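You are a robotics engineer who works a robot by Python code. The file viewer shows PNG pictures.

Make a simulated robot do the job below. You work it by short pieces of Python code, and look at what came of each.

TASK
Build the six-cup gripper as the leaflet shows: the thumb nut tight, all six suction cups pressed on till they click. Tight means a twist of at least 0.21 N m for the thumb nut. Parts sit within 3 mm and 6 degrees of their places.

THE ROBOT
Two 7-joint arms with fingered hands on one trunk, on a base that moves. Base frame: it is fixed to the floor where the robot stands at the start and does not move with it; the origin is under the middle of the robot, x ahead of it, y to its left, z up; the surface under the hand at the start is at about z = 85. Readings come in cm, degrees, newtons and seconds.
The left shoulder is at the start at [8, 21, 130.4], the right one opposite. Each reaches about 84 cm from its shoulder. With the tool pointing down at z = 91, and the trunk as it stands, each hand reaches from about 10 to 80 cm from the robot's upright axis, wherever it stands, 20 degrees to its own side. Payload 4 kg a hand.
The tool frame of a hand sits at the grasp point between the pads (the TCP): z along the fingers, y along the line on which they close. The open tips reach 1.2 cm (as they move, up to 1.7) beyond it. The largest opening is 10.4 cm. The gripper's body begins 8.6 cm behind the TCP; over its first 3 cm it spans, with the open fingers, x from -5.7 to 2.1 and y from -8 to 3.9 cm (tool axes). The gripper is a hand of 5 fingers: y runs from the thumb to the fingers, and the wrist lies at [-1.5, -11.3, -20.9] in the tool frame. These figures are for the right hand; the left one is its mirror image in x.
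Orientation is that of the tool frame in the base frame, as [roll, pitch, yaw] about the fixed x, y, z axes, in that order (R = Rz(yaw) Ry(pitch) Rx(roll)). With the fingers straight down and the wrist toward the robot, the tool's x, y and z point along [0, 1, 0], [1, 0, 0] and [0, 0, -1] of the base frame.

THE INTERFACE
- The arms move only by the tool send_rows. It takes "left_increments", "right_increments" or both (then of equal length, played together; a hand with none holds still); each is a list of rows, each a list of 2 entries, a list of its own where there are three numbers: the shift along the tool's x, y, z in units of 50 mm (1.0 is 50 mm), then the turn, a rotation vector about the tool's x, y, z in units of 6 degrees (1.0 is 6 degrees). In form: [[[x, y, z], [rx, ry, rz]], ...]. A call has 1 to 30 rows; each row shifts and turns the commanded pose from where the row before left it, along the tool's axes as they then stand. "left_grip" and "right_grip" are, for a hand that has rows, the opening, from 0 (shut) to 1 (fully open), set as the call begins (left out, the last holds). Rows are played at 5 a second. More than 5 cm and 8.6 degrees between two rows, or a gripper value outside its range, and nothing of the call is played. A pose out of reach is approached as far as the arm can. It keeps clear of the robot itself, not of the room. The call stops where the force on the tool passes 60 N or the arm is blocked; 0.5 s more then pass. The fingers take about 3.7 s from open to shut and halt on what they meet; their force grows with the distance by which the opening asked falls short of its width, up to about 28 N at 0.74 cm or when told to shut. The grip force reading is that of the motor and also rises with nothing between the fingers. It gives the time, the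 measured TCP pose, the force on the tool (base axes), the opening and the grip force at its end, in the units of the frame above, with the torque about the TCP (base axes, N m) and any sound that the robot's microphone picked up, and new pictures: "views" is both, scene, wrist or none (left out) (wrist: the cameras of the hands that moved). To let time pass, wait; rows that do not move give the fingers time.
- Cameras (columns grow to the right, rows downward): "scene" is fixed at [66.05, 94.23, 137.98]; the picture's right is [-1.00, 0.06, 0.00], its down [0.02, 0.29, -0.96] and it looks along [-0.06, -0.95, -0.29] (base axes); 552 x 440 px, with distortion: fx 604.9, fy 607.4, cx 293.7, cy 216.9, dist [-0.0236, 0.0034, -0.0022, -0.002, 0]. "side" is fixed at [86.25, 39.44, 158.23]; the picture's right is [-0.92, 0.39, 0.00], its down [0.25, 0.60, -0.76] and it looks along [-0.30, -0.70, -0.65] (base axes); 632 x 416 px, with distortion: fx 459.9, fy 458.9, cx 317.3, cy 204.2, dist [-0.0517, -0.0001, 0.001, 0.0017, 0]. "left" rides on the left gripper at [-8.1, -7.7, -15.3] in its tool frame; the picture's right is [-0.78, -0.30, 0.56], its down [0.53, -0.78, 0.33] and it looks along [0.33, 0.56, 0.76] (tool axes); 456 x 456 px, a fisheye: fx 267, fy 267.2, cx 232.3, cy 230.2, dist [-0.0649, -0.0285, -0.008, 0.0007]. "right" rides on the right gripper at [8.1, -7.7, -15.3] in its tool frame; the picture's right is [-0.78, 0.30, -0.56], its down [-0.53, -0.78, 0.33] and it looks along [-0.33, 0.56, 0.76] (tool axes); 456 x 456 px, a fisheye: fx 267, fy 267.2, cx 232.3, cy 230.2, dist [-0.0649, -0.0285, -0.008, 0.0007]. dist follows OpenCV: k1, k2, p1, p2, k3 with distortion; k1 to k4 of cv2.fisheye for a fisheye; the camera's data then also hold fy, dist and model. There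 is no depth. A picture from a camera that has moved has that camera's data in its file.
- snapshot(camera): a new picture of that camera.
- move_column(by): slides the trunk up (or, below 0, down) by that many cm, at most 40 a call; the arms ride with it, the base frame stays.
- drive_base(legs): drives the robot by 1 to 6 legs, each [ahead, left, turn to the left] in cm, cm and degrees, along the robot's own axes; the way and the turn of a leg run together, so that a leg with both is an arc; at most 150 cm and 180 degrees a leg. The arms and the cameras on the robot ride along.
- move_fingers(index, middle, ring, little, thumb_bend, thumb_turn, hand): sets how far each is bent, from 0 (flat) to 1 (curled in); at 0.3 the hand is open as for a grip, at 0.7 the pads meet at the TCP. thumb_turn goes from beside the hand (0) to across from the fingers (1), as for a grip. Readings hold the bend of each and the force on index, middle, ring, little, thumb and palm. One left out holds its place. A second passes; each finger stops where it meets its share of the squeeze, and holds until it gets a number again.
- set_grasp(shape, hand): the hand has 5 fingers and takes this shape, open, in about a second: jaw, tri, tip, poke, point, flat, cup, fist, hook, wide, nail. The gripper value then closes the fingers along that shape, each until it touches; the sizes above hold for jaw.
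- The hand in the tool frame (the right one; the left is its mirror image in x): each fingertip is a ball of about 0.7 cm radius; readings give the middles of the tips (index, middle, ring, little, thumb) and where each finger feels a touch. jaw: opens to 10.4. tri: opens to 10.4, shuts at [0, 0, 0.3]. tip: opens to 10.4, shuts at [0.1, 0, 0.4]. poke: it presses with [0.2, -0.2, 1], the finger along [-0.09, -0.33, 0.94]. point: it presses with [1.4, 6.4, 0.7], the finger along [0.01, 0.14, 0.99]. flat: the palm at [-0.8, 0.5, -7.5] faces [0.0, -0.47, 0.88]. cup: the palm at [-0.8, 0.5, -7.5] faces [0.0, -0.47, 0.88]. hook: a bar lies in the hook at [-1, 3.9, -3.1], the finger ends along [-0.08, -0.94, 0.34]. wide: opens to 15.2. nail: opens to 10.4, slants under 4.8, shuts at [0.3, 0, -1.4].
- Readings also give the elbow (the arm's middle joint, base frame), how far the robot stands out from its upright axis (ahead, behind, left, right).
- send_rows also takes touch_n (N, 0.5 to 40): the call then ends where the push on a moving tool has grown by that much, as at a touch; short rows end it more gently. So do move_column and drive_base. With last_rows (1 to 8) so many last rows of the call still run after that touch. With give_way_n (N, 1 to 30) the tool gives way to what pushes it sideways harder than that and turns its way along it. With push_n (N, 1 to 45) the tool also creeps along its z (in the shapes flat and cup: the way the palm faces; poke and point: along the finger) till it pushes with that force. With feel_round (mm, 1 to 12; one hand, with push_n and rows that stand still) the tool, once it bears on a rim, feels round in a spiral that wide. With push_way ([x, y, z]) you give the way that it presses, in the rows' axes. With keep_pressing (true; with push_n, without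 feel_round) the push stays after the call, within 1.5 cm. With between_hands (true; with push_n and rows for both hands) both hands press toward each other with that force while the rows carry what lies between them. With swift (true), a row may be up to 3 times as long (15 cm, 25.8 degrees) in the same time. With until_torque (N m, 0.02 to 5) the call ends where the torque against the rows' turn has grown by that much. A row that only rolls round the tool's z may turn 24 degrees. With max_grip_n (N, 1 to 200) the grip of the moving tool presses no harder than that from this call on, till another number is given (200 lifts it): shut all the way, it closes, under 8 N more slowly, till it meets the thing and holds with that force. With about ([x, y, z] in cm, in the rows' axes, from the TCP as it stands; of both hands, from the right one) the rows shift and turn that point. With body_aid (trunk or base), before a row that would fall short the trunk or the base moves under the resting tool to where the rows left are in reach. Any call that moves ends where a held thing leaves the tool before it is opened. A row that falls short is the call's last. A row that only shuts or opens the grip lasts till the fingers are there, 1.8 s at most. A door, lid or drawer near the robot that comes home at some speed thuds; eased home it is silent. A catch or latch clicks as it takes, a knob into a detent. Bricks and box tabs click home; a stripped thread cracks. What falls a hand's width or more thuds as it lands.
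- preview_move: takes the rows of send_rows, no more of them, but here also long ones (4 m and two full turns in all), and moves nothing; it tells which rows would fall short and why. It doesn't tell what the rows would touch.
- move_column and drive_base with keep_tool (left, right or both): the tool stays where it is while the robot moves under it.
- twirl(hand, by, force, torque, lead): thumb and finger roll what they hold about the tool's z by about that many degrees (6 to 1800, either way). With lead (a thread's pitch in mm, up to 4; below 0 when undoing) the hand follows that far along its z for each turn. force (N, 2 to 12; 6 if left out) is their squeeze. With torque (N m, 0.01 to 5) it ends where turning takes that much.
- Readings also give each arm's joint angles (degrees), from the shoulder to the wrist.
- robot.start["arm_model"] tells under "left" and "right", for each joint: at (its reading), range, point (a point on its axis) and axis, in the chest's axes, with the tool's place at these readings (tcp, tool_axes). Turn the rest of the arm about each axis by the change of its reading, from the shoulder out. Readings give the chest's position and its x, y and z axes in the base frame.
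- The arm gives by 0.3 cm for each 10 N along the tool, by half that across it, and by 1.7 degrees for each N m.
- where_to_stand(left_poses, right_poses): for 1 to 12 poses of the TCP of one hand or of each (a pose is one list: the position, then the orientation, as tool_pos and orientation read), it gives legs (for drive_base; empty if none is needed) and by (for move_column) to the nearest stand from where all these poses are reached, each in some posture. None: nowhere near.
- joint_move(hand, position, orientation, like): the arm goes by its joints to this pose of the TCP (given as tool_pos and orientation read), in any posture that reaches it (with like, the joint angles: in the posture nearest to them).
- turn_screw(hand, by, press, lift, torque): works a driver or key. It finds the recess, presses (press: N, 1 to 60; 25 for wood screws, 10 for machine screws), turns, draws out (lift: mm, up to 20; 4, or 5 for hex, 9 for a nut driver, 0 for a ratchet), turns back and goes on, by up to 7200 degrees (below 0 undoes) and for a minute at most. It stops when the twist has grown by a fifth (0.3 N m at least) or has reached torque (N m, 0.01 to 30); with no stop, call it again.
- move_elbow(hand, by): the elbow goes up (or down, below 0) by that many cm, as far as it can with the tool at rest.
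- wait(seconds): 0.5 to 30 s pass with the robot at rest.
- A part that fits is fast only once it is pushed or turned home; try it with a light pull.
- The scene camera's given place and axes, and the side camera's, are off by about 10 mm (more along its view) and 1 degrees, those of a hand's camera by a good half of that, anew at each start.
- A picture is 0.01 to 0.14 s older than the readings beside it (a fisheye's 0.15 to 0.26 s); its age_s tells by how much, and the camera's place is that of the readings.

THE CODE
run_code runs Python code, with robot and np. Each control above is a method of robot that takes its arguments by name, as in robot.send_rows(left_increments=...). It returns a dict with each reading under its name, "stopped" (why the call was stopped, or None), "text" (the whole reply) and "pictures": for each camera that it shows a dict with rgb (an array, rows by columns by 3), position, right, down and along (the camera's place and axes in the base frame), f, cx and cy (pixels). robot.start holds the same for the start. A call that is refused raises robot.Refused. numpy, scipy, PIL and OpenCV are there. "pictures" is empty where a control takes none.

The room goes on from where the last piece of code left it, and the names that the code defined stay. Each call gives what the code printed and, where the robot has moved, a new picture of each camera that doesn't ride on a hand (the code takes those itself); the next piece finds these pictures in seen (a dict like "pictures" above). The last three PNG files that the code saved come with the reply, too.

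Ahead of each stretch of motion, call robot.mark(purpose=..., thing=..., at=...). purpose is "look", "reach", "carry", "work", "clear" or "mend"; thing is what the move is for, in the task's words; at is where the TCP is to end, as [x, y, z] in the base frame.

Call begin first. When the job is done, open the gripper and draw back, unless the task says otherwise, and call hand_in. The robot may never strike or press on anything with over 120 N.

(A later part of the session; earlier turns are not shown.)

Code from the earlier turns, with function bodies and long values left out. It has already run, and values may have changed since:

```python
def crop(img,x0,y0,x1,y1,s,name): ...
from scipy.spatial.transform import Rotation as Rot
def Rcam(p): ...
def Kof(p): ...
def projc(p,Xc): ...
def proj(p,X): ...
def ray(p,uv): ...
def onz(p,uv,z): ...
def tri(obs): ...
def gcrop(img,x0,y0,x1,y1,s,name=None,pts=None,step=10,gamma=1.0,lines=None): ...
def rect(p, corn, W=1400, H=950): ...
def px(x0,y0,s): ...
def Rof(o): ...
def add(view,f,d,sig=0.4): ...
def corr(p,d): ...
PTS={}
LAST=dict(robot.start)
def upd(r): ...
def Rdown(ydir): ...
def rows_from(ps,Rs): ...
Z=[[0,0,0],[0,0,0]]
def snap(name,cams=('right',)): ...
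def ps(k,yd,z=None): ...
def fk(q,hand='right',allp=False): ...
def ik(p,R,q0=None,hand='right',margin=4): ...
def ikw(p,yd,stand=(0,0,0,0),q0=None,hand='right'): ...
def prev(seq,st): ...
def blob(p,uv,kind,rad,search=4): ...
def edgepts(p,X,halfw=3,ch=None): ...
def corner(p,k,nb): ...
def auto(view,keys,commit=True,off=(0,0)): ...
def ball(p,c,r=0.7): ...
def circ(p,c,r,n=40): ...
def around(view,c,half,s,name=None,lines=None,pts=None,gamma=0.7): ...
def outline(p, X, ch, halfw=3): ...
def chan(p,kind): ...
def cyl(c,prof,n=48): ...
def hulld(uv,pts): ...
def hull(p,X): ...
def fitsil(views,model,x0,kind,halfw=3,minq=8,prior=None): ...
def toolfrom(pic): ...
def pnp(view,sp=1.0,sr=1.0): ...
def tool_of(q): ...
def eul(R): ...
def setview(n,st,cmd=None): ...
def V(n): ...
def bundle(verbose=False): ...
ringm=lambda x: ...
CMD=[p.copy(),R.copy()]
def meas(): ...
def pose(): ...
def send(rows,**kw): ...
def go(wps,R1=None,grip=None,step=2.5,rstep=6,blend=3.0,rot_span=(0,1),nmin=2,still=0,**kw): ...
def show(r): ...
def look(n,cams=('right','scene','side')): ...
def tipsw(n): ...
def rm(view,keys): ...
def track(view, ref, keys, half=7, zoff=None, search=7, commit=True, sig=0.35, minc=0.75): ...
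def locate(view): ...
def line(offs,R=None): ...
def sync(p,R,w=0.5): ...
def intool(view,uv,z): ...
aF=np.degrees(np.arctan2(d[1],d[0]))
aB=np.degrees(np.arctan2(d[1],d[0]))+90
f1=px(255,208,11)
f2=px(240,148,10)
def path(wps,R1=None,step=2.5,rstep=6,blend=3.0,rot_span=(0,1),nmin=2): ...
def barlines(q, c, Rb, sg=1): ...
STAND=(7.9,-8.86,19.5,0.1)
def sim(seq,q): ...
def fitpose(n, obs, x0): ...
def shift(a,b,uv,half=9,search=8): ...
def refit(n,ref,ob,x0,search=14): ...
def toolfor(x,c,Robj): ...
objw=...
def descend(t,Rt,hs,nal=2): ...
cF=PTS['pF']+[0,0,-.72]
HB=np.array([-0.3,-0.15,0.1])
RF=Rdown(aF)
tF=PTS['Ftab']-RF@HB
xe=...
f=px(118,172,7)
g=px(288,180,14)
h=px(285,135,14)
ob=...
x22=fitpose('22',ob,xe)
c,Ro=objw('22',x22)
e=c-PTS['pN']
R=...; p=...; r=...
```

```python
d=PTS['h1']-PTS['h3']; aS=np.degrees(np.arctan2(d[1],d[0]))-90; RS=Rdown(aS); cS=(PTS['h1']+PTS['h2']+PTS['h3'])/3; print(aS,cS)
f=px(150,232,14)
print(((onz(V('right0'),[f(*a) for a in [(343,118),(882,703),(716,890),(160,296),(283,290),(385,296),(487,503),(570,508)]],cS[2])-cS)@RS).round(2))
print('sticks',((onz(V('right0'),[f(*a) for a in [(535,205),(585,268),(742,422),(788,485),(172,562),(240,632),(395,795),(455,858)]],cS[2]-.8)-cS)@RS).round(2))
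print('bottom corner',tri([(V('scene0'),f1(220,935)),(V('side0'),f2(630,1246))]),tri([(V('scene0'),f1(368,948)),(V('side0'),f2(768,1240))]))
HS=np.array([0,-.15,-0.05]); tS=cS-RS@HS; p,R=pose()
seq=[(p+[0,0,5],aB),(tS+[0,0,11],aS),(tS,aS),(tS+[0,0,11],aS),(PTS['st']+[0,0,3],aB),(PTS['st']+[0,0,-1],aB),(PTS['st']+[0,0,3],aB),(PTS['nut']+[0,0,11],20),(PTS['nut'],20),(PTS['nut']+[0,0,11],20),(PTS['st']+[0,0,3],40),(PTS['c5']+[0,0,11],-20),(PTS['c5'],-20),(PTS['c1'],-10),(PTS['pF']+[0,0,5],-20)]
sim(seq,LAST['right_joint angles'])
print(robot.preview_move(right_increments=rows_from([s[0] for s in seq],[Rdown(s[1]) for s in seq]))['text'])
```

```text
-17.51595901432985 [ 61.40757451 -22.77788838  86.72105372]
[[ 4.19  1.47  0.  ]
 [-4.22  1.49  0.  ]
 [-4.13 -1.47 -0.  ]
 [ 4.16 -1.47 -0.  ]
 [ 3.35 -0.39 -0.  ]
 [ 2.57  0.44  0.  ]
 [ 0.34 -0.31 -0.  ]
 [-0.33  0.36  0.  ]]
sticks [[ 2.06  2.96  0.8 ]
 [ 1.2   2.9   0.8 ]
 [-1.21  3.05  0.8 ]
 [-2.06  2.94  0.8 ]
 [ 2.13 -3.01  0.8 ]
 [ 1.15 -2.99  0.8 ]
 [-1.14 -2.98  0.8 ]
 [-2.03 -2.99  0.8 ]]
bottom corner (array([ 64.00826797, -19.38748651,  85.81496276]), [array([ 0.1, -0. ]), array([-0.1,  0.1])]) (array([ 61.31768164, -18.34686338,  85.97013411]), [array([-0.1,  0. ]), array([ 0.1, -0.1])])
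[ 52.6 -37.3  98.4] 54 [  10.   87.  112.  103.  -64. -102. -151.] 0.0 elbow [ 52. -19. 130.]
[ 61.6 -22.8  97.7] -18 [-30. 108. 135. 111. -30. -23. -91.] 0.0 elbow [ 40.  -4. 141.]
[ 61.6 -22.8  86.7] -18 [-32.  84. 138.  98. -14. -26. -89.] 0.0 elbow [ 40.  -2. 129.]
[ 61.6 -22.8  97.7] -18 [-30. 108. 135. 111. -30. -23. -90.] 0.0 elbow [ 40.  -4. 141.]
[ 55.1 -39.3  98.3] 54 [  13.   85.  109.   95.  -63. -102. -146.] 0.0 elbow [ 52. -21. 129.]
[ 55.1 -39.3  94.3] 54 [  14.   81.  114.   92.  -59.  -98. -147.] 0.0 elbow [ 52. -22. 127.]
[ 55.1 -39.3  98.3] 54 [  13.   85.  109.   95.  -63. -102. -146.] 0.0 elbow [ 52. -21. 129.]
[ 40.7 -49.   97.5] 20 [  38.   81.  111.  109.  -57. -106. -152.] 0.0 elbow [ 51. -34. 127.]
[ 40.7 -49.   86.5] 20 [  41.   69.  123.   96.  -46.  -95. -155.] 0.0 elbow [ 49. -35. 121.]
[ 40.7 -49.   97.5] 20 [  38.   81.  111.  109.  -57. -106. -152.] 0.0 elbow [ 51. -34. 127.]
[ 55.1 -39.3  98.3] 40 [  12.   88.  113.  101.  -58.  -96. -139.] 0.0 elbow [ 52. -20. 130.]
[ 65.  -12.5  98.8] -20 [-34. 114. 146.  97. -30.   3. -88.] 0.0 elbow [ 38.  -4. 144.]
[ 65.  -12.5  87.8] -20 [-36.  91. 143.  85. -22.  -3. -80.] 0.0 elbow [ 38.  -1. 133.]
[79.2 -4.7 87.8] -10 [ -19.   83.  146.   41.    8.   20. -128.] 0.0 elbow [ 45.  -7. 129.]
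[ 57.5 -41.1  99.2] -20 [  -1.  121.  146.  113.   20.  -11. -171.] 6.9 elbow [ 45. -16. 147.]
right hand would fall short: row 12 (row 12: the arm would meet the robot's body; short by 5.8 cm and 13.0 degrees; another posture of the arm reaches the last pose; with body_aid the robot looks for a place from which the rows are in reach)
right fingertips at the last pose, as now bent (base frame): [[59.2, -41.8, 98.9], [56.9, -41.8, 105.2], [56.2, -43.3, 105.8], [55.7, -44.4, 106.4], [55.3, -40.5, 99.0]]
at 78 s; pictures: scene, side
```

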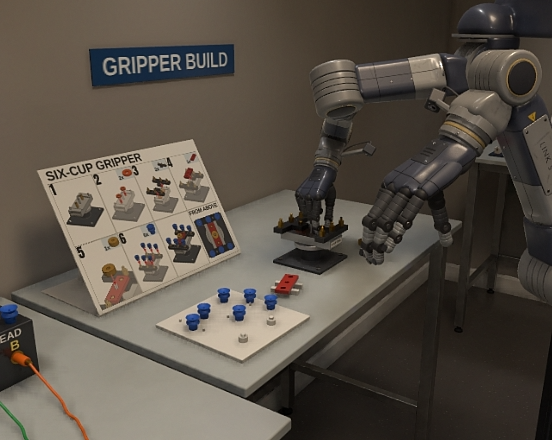

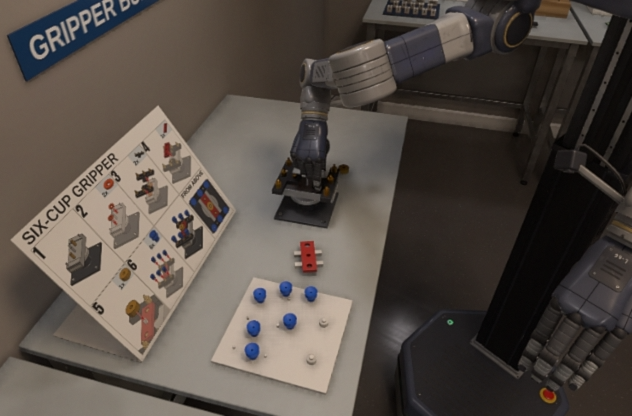

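```python
Rb=Rot.from_euler('z',STAND[2],degrees=True).as_matrix(); cb=np.array([STAND[0]+.3,STAND[1],130.25+STAND[3]])
def fkw(q):
    a,T,J=fk(q,allp=True); return Rb@a+cb,Rb@T,Rb@J[3][0]+cb
print(fkw(LAST['right_joint angles'])[0],LAST['right_tool_pos'])
for up,yd0,dxy,hz in [(7,50,(2,3),10),(8,40,(4,6),12)]:
    q0,e=ikw(p+[dxy[0],dxy[1],up],yd0,STAND,LAST['right_joint angles']); q1,e1=ikw(tS+[0,0,hz],aS,STAND,[14,5,-6,105,-19,-80,32])
    print(q0.round(0),q1.round(0),e,e1)
    for s in np.linspace(0,1,11):
        a,T,el=fkw(q0+(q1-q0)*s); print('  ',a.round(1),eul(T).round(0),el.round(0))
```

```text
[ 52.52115029 -37.40328214  93.600931  ] [52.67, -37.38, 93.61]
[   3.   92.  112.  106.  -63.  -98. -143.] [ 14.  11.  -6. 110. -16. -88.  25.] 0.00032672908243983073 0.0053135727488768875
   [ 54.6 -34.3 100.4] [180.   0. 140.] [ 51. -16. 132.]
   [ 53.4 -41.2 101.2] [-170.    2.  123.] [ 51. -16. 127.]
   [ 52.9 -46.7 103.3] [-165.    8.  108.] [ 50. -17. 123.]
   [ 53.4 -50.3 105.9] [-165.   15.   96.] [ 49. -18. 118.]
   [ 55.1 -51.9 108.5] [-168.   21.   86.] [ 47. -19. 114.]
   [ 57.7 -51.5 110.4] [-175.   25.   77.] [ 44. -20. 111.]
   [ 60.7 -48.9 110.8] [179.  25.  72.] [ 41. -22. 107.]
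   [ 63.4 -44.4 109.4] [174.  22.  70.] [ 38. -23. 105.]
   [ 65.  -38.3 106.3] [173.  16.  70.] [ 34. -24. 103.]
   [ 64.5 -30.9 101.8] [175.   9.  72.] [ 30. -25. 101.]
   [ 61.5 -22.8  96.7] [180.  -0.  72.] [ 26. -26. 101.]
[  -5.   96.  113.  111.  -59.  -90. -132.] [ 14.  13.  -6. 112. -16. -92.  24.] 0.017797653144680466 0.018208635081821307
   [ 56.6 -31.3 101.4] [180.   0. 130.] [ 49. -12. 135.]
   [ 56.2 -38.8 102.7] [-174.    4.  114.] [ 49. -13. 130.]
   [ 56.1 -44.6 105.3] [-173.   10.   99.] [ 49. -14. 125.]
   [ 56.8 -48.3 108.5] [-175.   15.   88.] [ 49. -15. 120.]
   [ 58.3 -49.9 111.5] [-180.   19.   78.] [ 47. -17. 116.]
   [ 60.4 -49.3 113.6] [175.  20.  72.] [ 45. -18. 112.]
   [ 62.9 -46.6 114.1] [170.  19.  69.] [ 42. -20. 109.]
   [ 65.  -42.3 112.6] [168.  17.  68.] [ 39. -22. 106.]
   [ 65.9 -36.6 109.2] [169.  12.  70.] [ 35. -23. 103.]
   [ 64.9 -30.  104.3] [173.   7.  72.] [ 32. -25. 102.]
   [ 61.5 -22.8  98.7] [180.  -0.  72.] [ 27. -26. 101.]
at 78 s; pictures: none, as the robot has not moved
```

```python
def swivel(q):
    q=np.array(q,float); a0,T0=fk(q); out=[]
    for i in range(120):
        a,T,J=fk(q,allp=True); Jm=np.array([np.r_[np.cross(ax,a-c),20*ax] for c,ax in J]).T; n=np.linalg.svd(Jm)[2][-1]
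        dz=fk(q+n,allp=True)[2][3][0][2]-J[3][0][2]
        if abs(dz)<.006 and i>5: break
        q=q-np.sign(dz)*n*3
        for _ in range(3):
            a,T,J=fk(q,allp=True); Jm=np.array([np.r_[np.cross(ax,a-c),20*ax] for c,ax in J]).T
            q=q+np.degrees(np.linalg.pinv(Jm)@np.r_[a0-a,20*Rot.from_matrix(T0@T.T).as_rotvec()])
        out.append(q.copy())
    return np.array(out)
for pt,yd in [((55,-33.5,98.3),40),((56.5,-31,98),30),((58,-28.5,97.5),20),((60,-25.5,96),5)]:
    q0,e=ikw(np.array(pt),yd,STAND,LAST['right_joint angles']); Q=swivel(q0)
    print(pt,yd,q0.round(0),fkw(q0)[2].round(0),'-> ',Q[-1].round(0),fkw(Q[-1])[2].round(0),'min j6',Q[:,5].min().round(0))
```

```text
(55, -33.5, 98.3) 40 [   1.   91.  117.  109.  -56.  -91. -138.] [ 50. -15. 132.] ->  [  40.   15.   14.  109.   34. -109.  -59.] [ 28. -28. 101.] min j6 -118.0
(56.5, -31, 98) 30 [  -6.   94.  121.  113.  -49.  -81. -130.] [ 49. -12. 134.] ->  [  26.   12.   21.  113.   27. -101.  -47.] [ 27. -26. 101.] min j6 -108.0
(58, -28.5, 97.5) 20 [ -13.   97.  125.  114.  -43.  -70. -121.] [ 47.  -9. 135.] ->  [ 11.   9.  28. 114.  18. -93. -34.] [ 26. -25. 101.] min j6 -97.0
(60, -25.5, 96) 5 [ -20.  100.  132.  113.  -33.  -50. -111.] [ 44.  -6. 137.] ->  [-13.   8.  39. 113.   3. -83. -13.] [ 24. -24. 100.] min j6 -84.0
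at 78 s; pictures: none, as the robot has not moved
```

```python
CMD[0]=CMD[0]+[0.02,0.03,.05]
robot.mark(purpose='clear',thing='second black cup bar',at=[57,-30,98])
r=send([Z],right_grip=0.43); 
p,R=pose()
r=go([p+[0,0,5.2],[57,-30,98]],Rdown(25),step=2.4,blend=2.2,rot_span=(.25,1)); show(r)
robot.mark(purpose='reach',thing='red clamp plate',at=tS.round(1).tolist())
r=upd(robot.move_elbow(hand='right',by=101.5-LAST['right_elbow'][2])); show(r); print(r['right_elbow'])
print(look('24')[0])
gcrop(V('right24')['rgb'],0,0,456,456,3,'a.png',step=50,pts=proj(V('right24'),np.array(list(PTS.values()))),gamma=.7)
around('scene24',PTS['st'],45,13,'c.png')
```

```text
meas-cmd [0.06 0.02 0.1 ] [0.05 0.06 0.12]
meas-cmd [-0.11 -0.14  0.07] [-0.09 -0.04  0.3 ]
time: 82.2 | tool_pos: [56.89, -30.14, 98.07] | orientation: [-180.0, 0.1, 115.3] | contact_force: [-1.0, 0.5, 0.1] | wrist_torque: [-0.03, 0.0, 0.0] | width: 4.48 | grasp_force: 0.1 | finger forces: [0.1, 0.0, 0.0, 0.0, 0.1, 0.1] | fingertips: [[-0.05, 2.94, 0.35], [-0.8, -0.34, -4.79], [-2.49, -0.63, -5.62], [-3.56, -0.79, -6.18], [0.04, -3.06, 0.33]] | joint angles: [-9.0, 95.0, 121.4, 114.6, -46.2, -78.1, -125.6]
time: 84.8 | tool_pos: [56.86, -30.17, 98.11] | orientation: [-179.8, 0.0, 115.0] | contact_force: [0.3, -0.2, -0.5] | wrist_torque: [0.03, 0.0, 0.01] | width: 4.48 | grasp_force: 0.0 | finger forces: [0.0, 0.1, 0.0, 0.0, 0.0, 0.0] | fingertips: [[-0.05, 2.94, 0.35], [-0.8, -0.34, -4.79], [-2.49, -0.63, -5.62], [-3.56, -0.79, -6.18], [0.04, -3.06, 0.33]] | joint angles: [-13.4, 19.6, 64.3, 114.7, 13.4, -102.4, -52.9]
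[29.14, -19.5, 101.72]
[ 56.87430232 -30.14021122  98.08986242]
scene24 crop x0,y0,s 266 173 13
at 85 s; pictures: scene, side, a.png, c.png
```

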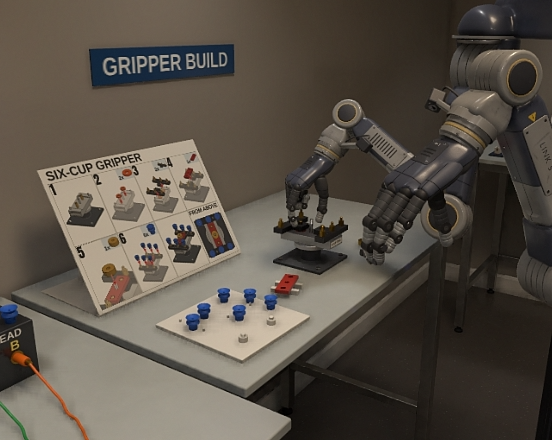

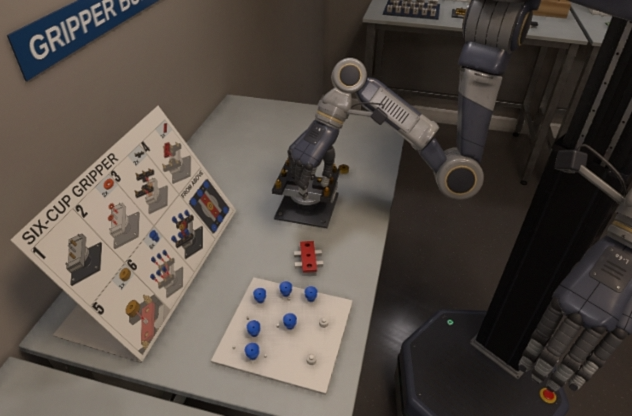

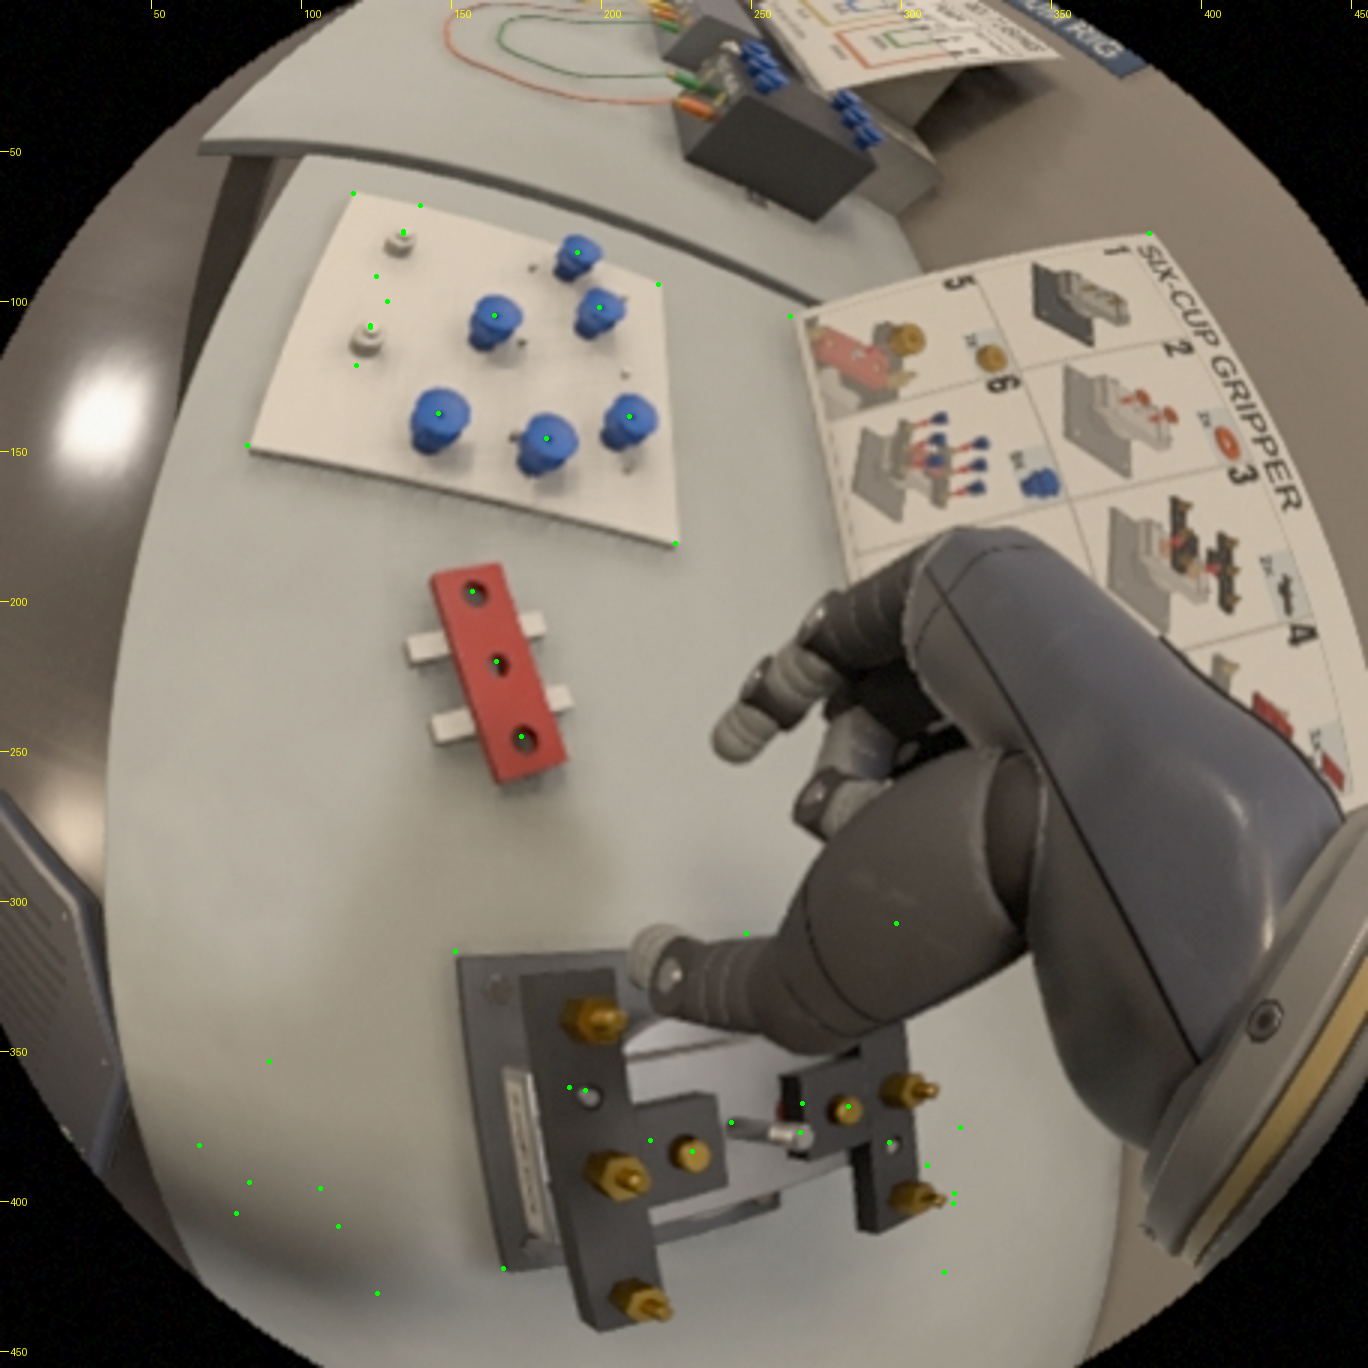

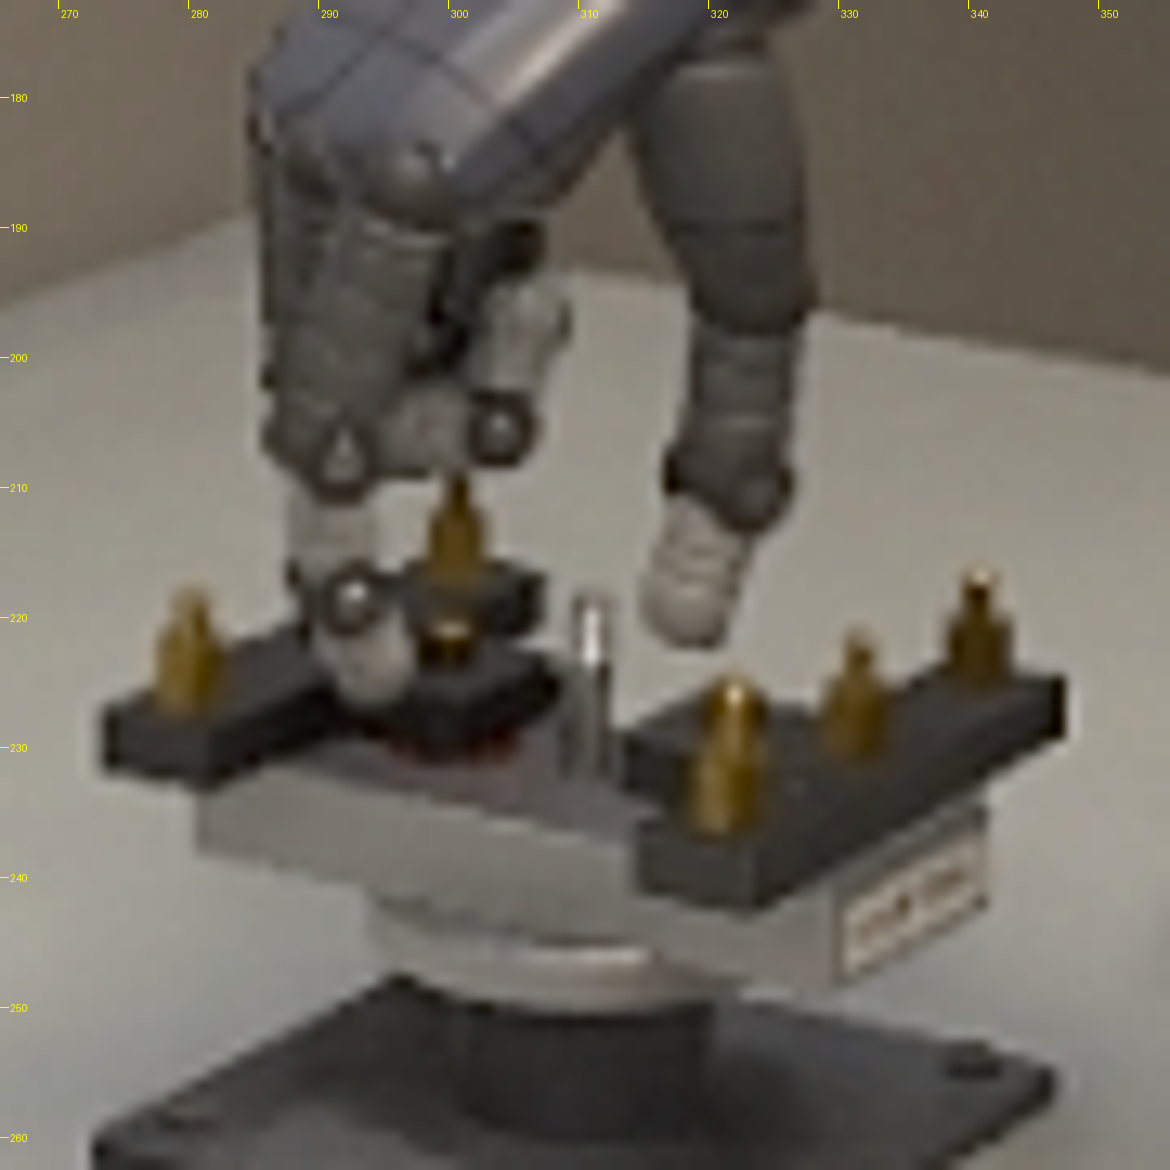

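```python
auto('right24',['A','B','C','D','h1','h2','h3'],off=(.7,.7)); p,R=locate('right24')
CMD[0]=CMD[0]+(p-CMD[0])*.7; CMD[1]=Rot.from_matrix([CMD[1],R]).mean().as_matrix()
r=go([tS+[0,0,8],tS+[0,0,1.7]],RS,step=2.2,blend=3.5,rot_span=(0,.8),still=1,grip=.41); show(r)
print(look('25')[0],tS)
auto('right25',['B','C','h1','h2']); p,R=locate('right25')
def straplines(q,c,Rb):
    o=np.array([[4.18,1.48],[4.18,-1.48],[-4.18,-1.48],[-4.18,1.48],[4.18,1.48]]); t=np.linspace(0,2*np.pi,24); e=np.c_[np.cos(t),np.sin(t),0*t]
    return [proj(q,c+l@Rb.T) for l in [np.c_[o,np.full(5,z)] for z in(0,.8)]+[e*.47,e*.57+[3,0,0],e*.57-[3,0,0]]]
around('right25',cS,70,9,'b.png',lines=straplines(V('right25'),cS,RS))
print('centre in tool',(R.T@(cS-p)).round(2))
for dz in (0,5):
    STAND=(7.9,-8.86,19.5,0.1+dz); print(dz)
    sim([(tS+[0,0,dz],aS),(tS+[0,0,10],0),(PTS['st']+[0,0,2.5],aB),(PTS['st']+[0,0,-1],aB),(PTS['st']+[0,0,2.5],aB),(PTS['nut']+[0,0,11],10),(PTS['nut'],10),(PTS['nut']+[0,0,11],10),(PTS['st']+[0,0,3],20),(PTS['c5']+[0,0,11],-20),(PTS['c5'],-20),(PTS['c1'],0),(PTS['pF']+[0,0,5],-20)],LAST['right_joint angles'])
STAND=(7.9,-8.86,19.5,0.1)
```

```text
A [ 1.1 -0.1] 0; B [ 0.7 -0.3] 0; C [0.5 0.6] 0; D [1.4 0.9] 0; h1 [1.1 1. ] 58; h2 [1. 1.] 60; h3 [0.9 0.8] 57; 
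right24 tool [ 56.92 -29.98  97.99] [-179.72   -0.    114.93] cost 4.7 minus cmd [-0.08  0.02 -0.01]
meas-cmd [ 0.13 -0.17  0.04] [-0.16 -0.16  0.02]
time: 88.2 | tool_pos: [61.68, -22.99, 88.41] | orientation: [179.8, 0.1, 72.5] | contact_force: [-0.2, -0.2, -0.1] | wrist_torque: [0.02, -0.01, 0.01] | width: 4.1 | grasp_force: 0.1 | finger forces: [0.0, 0.1, 0.0, 0.1, 0.0, 0.0] | fingertips: [[0.01, 2.8, 0.4], [-0.86, -0.2, -4.69], [-2.55, -0.61, -5.47], [-3.6, -0.72, -6.15], [0.0, -2.92, 0.37]] | joint angles: [-48.7, 5.9, 62.2, 100.8, -19.7, -69.0, 23.3]
[ 61.65349452 -23.00227594  88.34264321] [ 61.55061948 -22.8230341   86.67105372]
B [  6.2 -11. ] 0; C [0.7 1.8] 0; h1 [0.5 0.4] 45; h2 [0.2 0.6] 35; 
right25 tool [ 61.69 -22.93  88.39] [180.     0.46  72.88] cost 85.2 minus cmd [ 0.14 -0.11  0.02]
right25 crop x0,y0,s 151 215 9
centre in tool [ 0.08 -0.32  1.67]
0
[ 61.6 -22.8  86.7] -18 [-50.   4.  62.  98. -20. -66.  26.] 0.0 elbow [ 21. -24. 100.]
[ 61.6 -22.8  96.7] 0 [-37.  18.  61. 111. -10. -82. -11.] 0.0 elbow [ 26. -18. 102.]
[ 55.1 -39.3  97.8] 54 [  66.   24.   -7.   95.   44. -114.  -72.] 0.0 elbow [ 30. -34. 102.]
[ 55.1 -39.3  94.3] 54 [  66.   21.   -8.   92.   42. -109.  -77.] 0.0 elbow [ 28. -33. 102.]
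[ 55.1 -39.3  97.8] 54 [  66.   24.   -7.   95.   44. -114.  -72.] 0.0 elbow [ 30. -34. 102.]
[ 40.7 -49.   97.5] 10 [  88.   10.    6.  113.   39. -113.  -66.] 0.0 elbow [ 24. -29. 101.]
[ 40.7 -49.   86.5] 10 [ 88.   0.   6.  99.  37. -94. -80.] 0.0 elbow [ 22. -24. 100.]
[ 40.7 -49.   97.5] 10 [  88.   10.    6.  113.   39. -113.  -66.] 0.0 elbow [ 24. -29. 101.]
[ 55.1 -39.3  98.3] 20 [  67.   14.  -10.  110.   34. -100.  -45.] 0.0 elbow [ 26. -30. 101.]
[ 65.  -12.5  98.8] -20 [ 19.  28. -34.  97. -14. -98.  50.] 0.0 elbow [ 35. -27. 103.]
[ 65.  -12.5  87.8] -20 [ 21.  18. -37.  85. -19. -79.  56.] 0.0 elbow [ 30. -27. 101.]
[79.2 -4.7 87.8] 0 [ 10.  47. -35.  44.   2. -56.  42.] 0.0 elbow [ 43. -24. 109.]
[ 57.5 -41.1  99.2] -20 [ 65.  12. -20. 115.   7. -90.  -3.] 0.0 elbow [ 25. -30. 101.]
5
[ 61.6 -22.8  91.7] -18 [-50.   4.  62.  98. -20. -66.  26.] 0.0 elbow [ 21. -24. 105.]
[ 61.6 -22.8  96.7] 0 [-42.   9.  64. 106.  -6. -73.  -5.] 0.0 elbow [ 23. -22. 106.]
[ 55.1 -39.3  97.8] 54 [  33.   23.   36.   90.   26. -114.  -90.] 0.0 elbow [ 33. -27. 107.]
[ 55.1 -39.3  94.3] 54 [  33.   20.   36.   86.   26. -108.  -93.] 0.0 elbow [ 31. -27. 107.]
[ 55.1 -39.3  97.8] 54 [  33.   23.   35.   90.   26. -114.  -90.] 0.0 elbow [ 33. -27. 107.]
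[ 40.7 -49.   97.5] 10 [  44.    7.   54.  108.   33. -107.  -77.] 0.0 elbow [ 25. -26. 105.]
[ 40.7 -49.   86.5] 10 [ 40.  -2.  52.  91.  38. -86. -84.] 0.0 elbow [ 21. -24. 105.]
[ 40.7 -49.   97.5] 10 [  44.    7.   54.  108.   33. -107.  -77.] 0.0 elbow [ 26. -26. 105.]
[ 55.1 -39.3  98.3] 20 [ 24.  11.  39. 105.  26. -95. -58.] 0.0 elbow [ 27. -25. 106.]
[ 65.  -12.5  98.8] -20 [-16.  20.  11.  93. -29. -84.  40.] 0.0 elbow [ 29. -21. 107.]
[ 65.  -12.5  87.8] -20 [-16.  14.  11.  78. -30. -66.  51.] 0.0 elbow [ 27. -23. 106.]
[79.2 -4.7 87.8] 0 [ -7.  45.   9.  34. -25. -45.  31.] 0.0 elbow [ 40. -17. 113.]
[ 57.5 -41.1  99.2] -20 [ 19.   6.  31. 110.   3. -79. -10.] 0.0 elbow [ 24. -25. 105.]
at 88 s; pictures: scene, side, b.png
```

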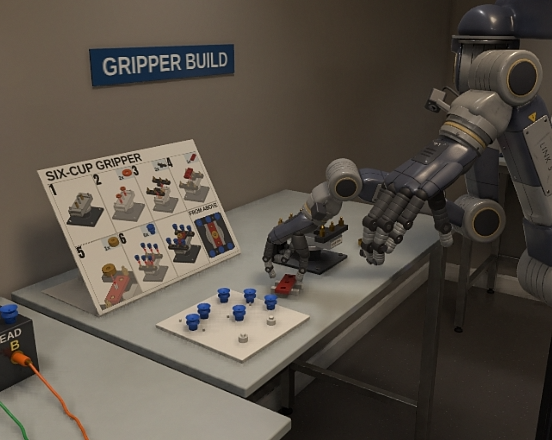

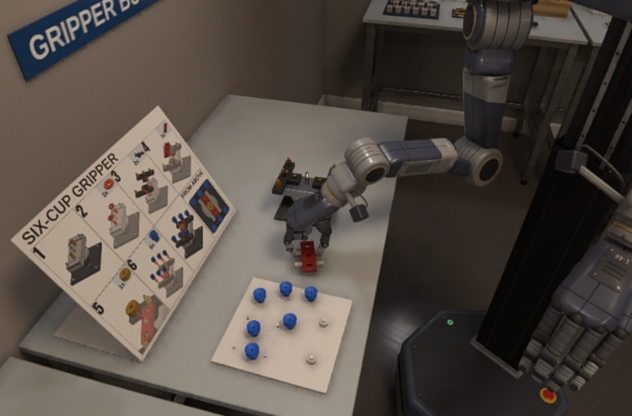

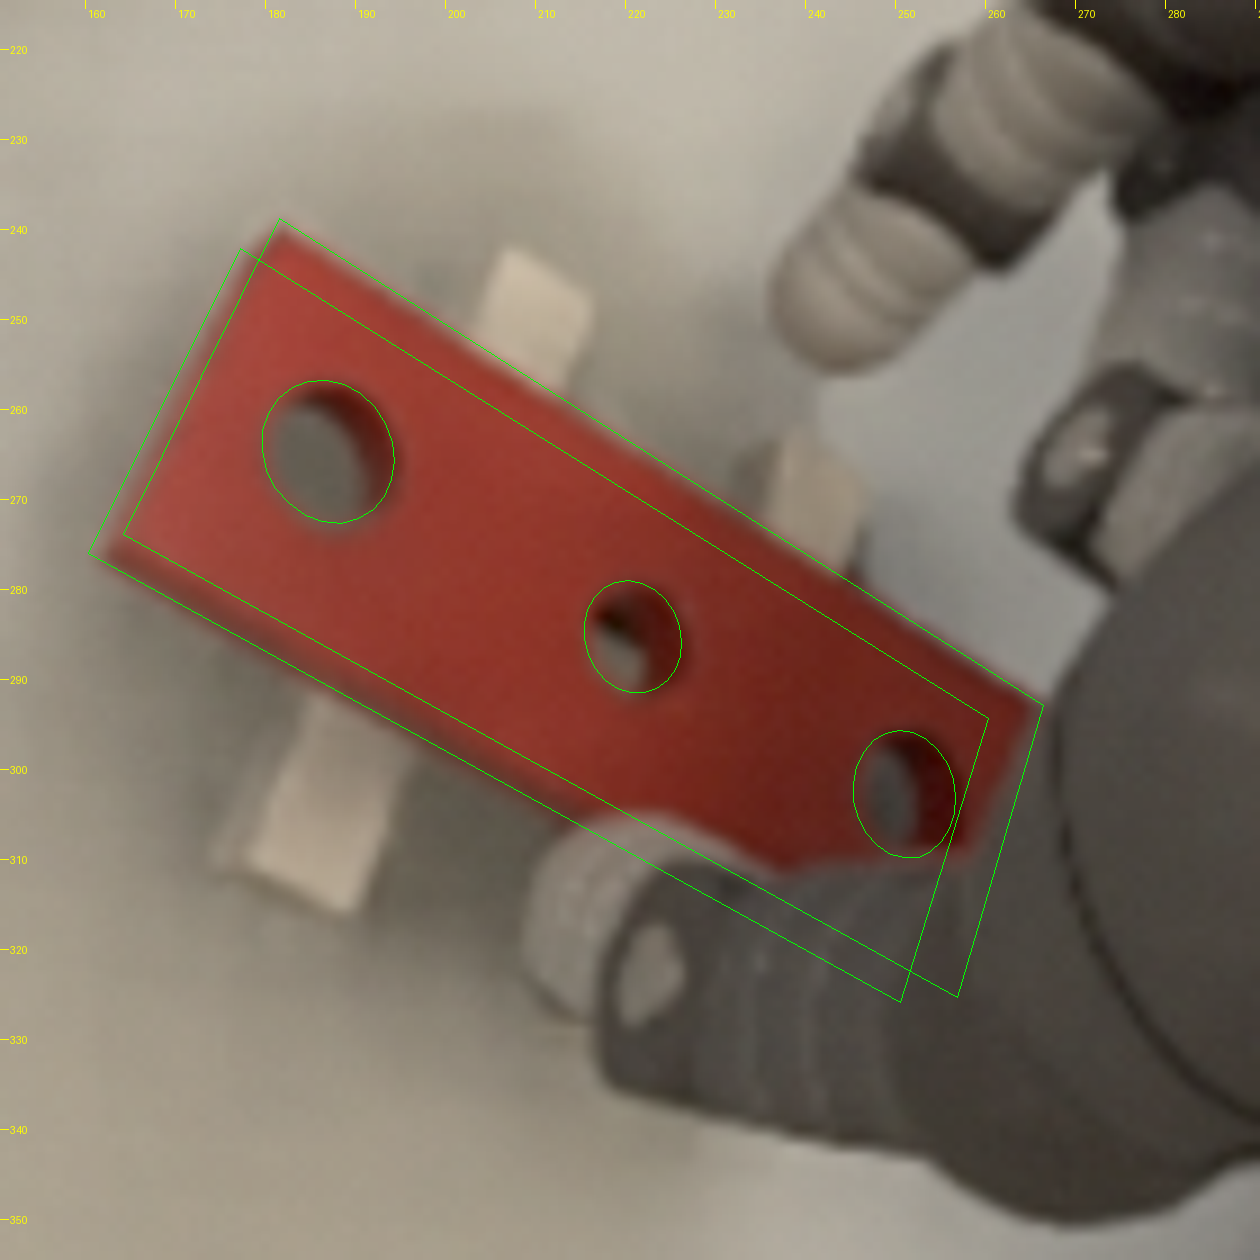

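```python
rm('right25',['B']); add('right25',px(151,215,9),dict(h3=(905,797)),.4); p,R=locate('right25')
CMD[0]=CMD[0]+(p-CMD[0])*.7
r=go([tS],RS,step=0.7,touch_n=3); 
r=send([Z],right_grip=0,max_grip_n=12); show(r)
xe=np.array([0,-.17,-.05,0,0,0.]); t,Rt=toolfor(xe,PTS['st']+[0,0,.8+.7],Rdown(aB)); p,R=pose()
def preview_then(rows,more):
    p,R=pose(); ps_=[];Rs=[]
    for a,b in rows: p=p+R@np.array(a)*5; R=R@Rot.from_rotvec(np.radians(np.array(b)*6.)).as_matrix(); ps_.append(p);Rs.append(R)
    print(len(rows),robot.preview_move(right_increments=rows_from(ps_+[m[0] for m in more],Rs+[Rdown(m[1]) for m in more]))['text'].split('\n')[0])
rowsS=path([p+[0,0,11.8],t+[0,0,1.3],t],Rt,step=2.4,rstep=7,blend=[4,1.2],rot_span=(0.1,.9))
preview_then(rowsS,[(PTS['c5']+[0,0,11],-20),(PTS['pF']+[0,0,5],-20)])
```

```text
right25 tool [ 61.7  -22.95  88.38] [179.83   0.09  72.35] cost 3.9 minus cmd [ 0.14 -0.13  0.01]
meas-cmd [-0.07  0.06  0.02] [-0.16 -0.16  0.02]
meas-cmd [-0.07  0.06  0.02] [-0.16 -0.16  0.02]
time: 91.0 | tool_pos: [61.48, -22.76, 86.69] | orientation: [179.8, 0.1, 72.5] | contact_force: [0.2, 0.6, 0.2] | mean force: [-0.16, 0.11, 0.18] | wrist_torque: [0.03, 0.0, -0.01] | width: 2.61 | grasp_force: 11.9 | finger forces: [11.3, 0.0, 0.1, 0.0, 11.3, 0.1] | fingertips: [[0.01, 1.87, 0.46], [-0.73, -0.23, -5.26], [-2.58, -0.62, -6.12], [-3.64, -0.65, -6.74], [-0.03, -2.18, 0.28]] | touch: [[-0.05, 1.35, 0.33], -, -, -, [-0.06, -1.6, 0.29]] | joint angles: [-49.8, 3.7, 61.4, 98.5, -19.5, -66.5, 26.7]
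20 every row is in reach
at 91 s; pictures: scene, side
```

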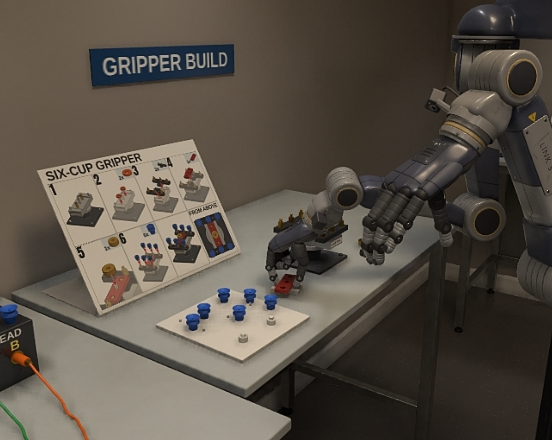

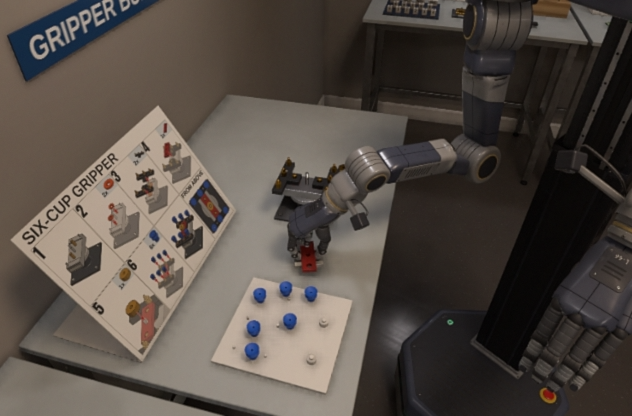

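```python
robot.mark(purpose='carry',thing='red clamp plate',at=[55.2,-39.2,94.3])
rowsS=path([p+[0,0,11.8],t+[0,0,1.0],t],Rt,step=2.2,rstep=6.5,blend=[4,1.2],rot_span=(0.1,.95))
r=send(rowsS+[Z]); show(r); print(r['right_elbow'])
print(look('26')[0],t)
track('right26','right5',['k3','C','D','B','A'],minc=.85); p,R=locate('right26')
c,Ro=objw('26',xe)
around('right26',p+[0,0,-2],110,6,'b.png',gamma=.6,lines=straplines(V('right26'),c,Ro),pts=proj(V('right26'),np.array([PTS[k] for k in('pN','pF','st','dN','dF','k3','k2')])))
around('side26',p,35,14,'a.png',gamma=.6,lines=straplines(V('side26'),c,Ro))
around('scene26',p,35,14,'c.png',gamma=.6,lines=straplines(V('scene26'),c,Ro))
```

```text
meas-cmd [ 0.03 -0.26 -0.  ] [0.14 0.02 0.16]
time: 95.6 | tool_pos: [55.21, -39.46, 96.74] | orientation: [179.9, -0.1, 143.7] | contact_force: [0.3, 0.0, -0.4] | wrist_torque: [0.01, 0.0, -0.01] | width: 2.59 | grasp_force: 12.2 | finger forces: [11.3, 0.0, 0.0, 0.0, 11.4, 0.1] | fingertips: [[0.01, 1.87, 0.46], [-0.74, -0.28, -5.88], [-2.49, -0.49, -6.55], [-3.78, -0.48, -7.16], [-0.03, -2.18, 0.28]] | touch: [[0.01, 1.46, 0.39], -, -, -, [0.09, -1.61, 0.32]] | joint angles: [61.1, 23.5, -0.9, 94.0, 41.7, -114.1, -75.7]
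[30.05, -32.58, 102.36]
[ 55.17340732 -39.43677353  96.64038886] [ 55.17945196 -39.19814707  96.74369629]
k3 [0.2 0.5] 0.96; C [-0.2  0. ] 0.99; D [0.  0.2] 0.99; B [0. 0.] 1.0; A [0.  0.2] 1.0; 
right26 tool [ 55.17 -39.4   96.64] [179.92  -0.06 143.66] cost 0.6 minus cmd [-0.01 -0.2  -0.1 ]
right26 crop x0,y0,s 111 173 6
side26 crop x0,y0,s 271 133 14
scene26 crop x0,y0,s 276 178 14
at 96 s; pictures: scene, side, b.png, a.png, c.png
```

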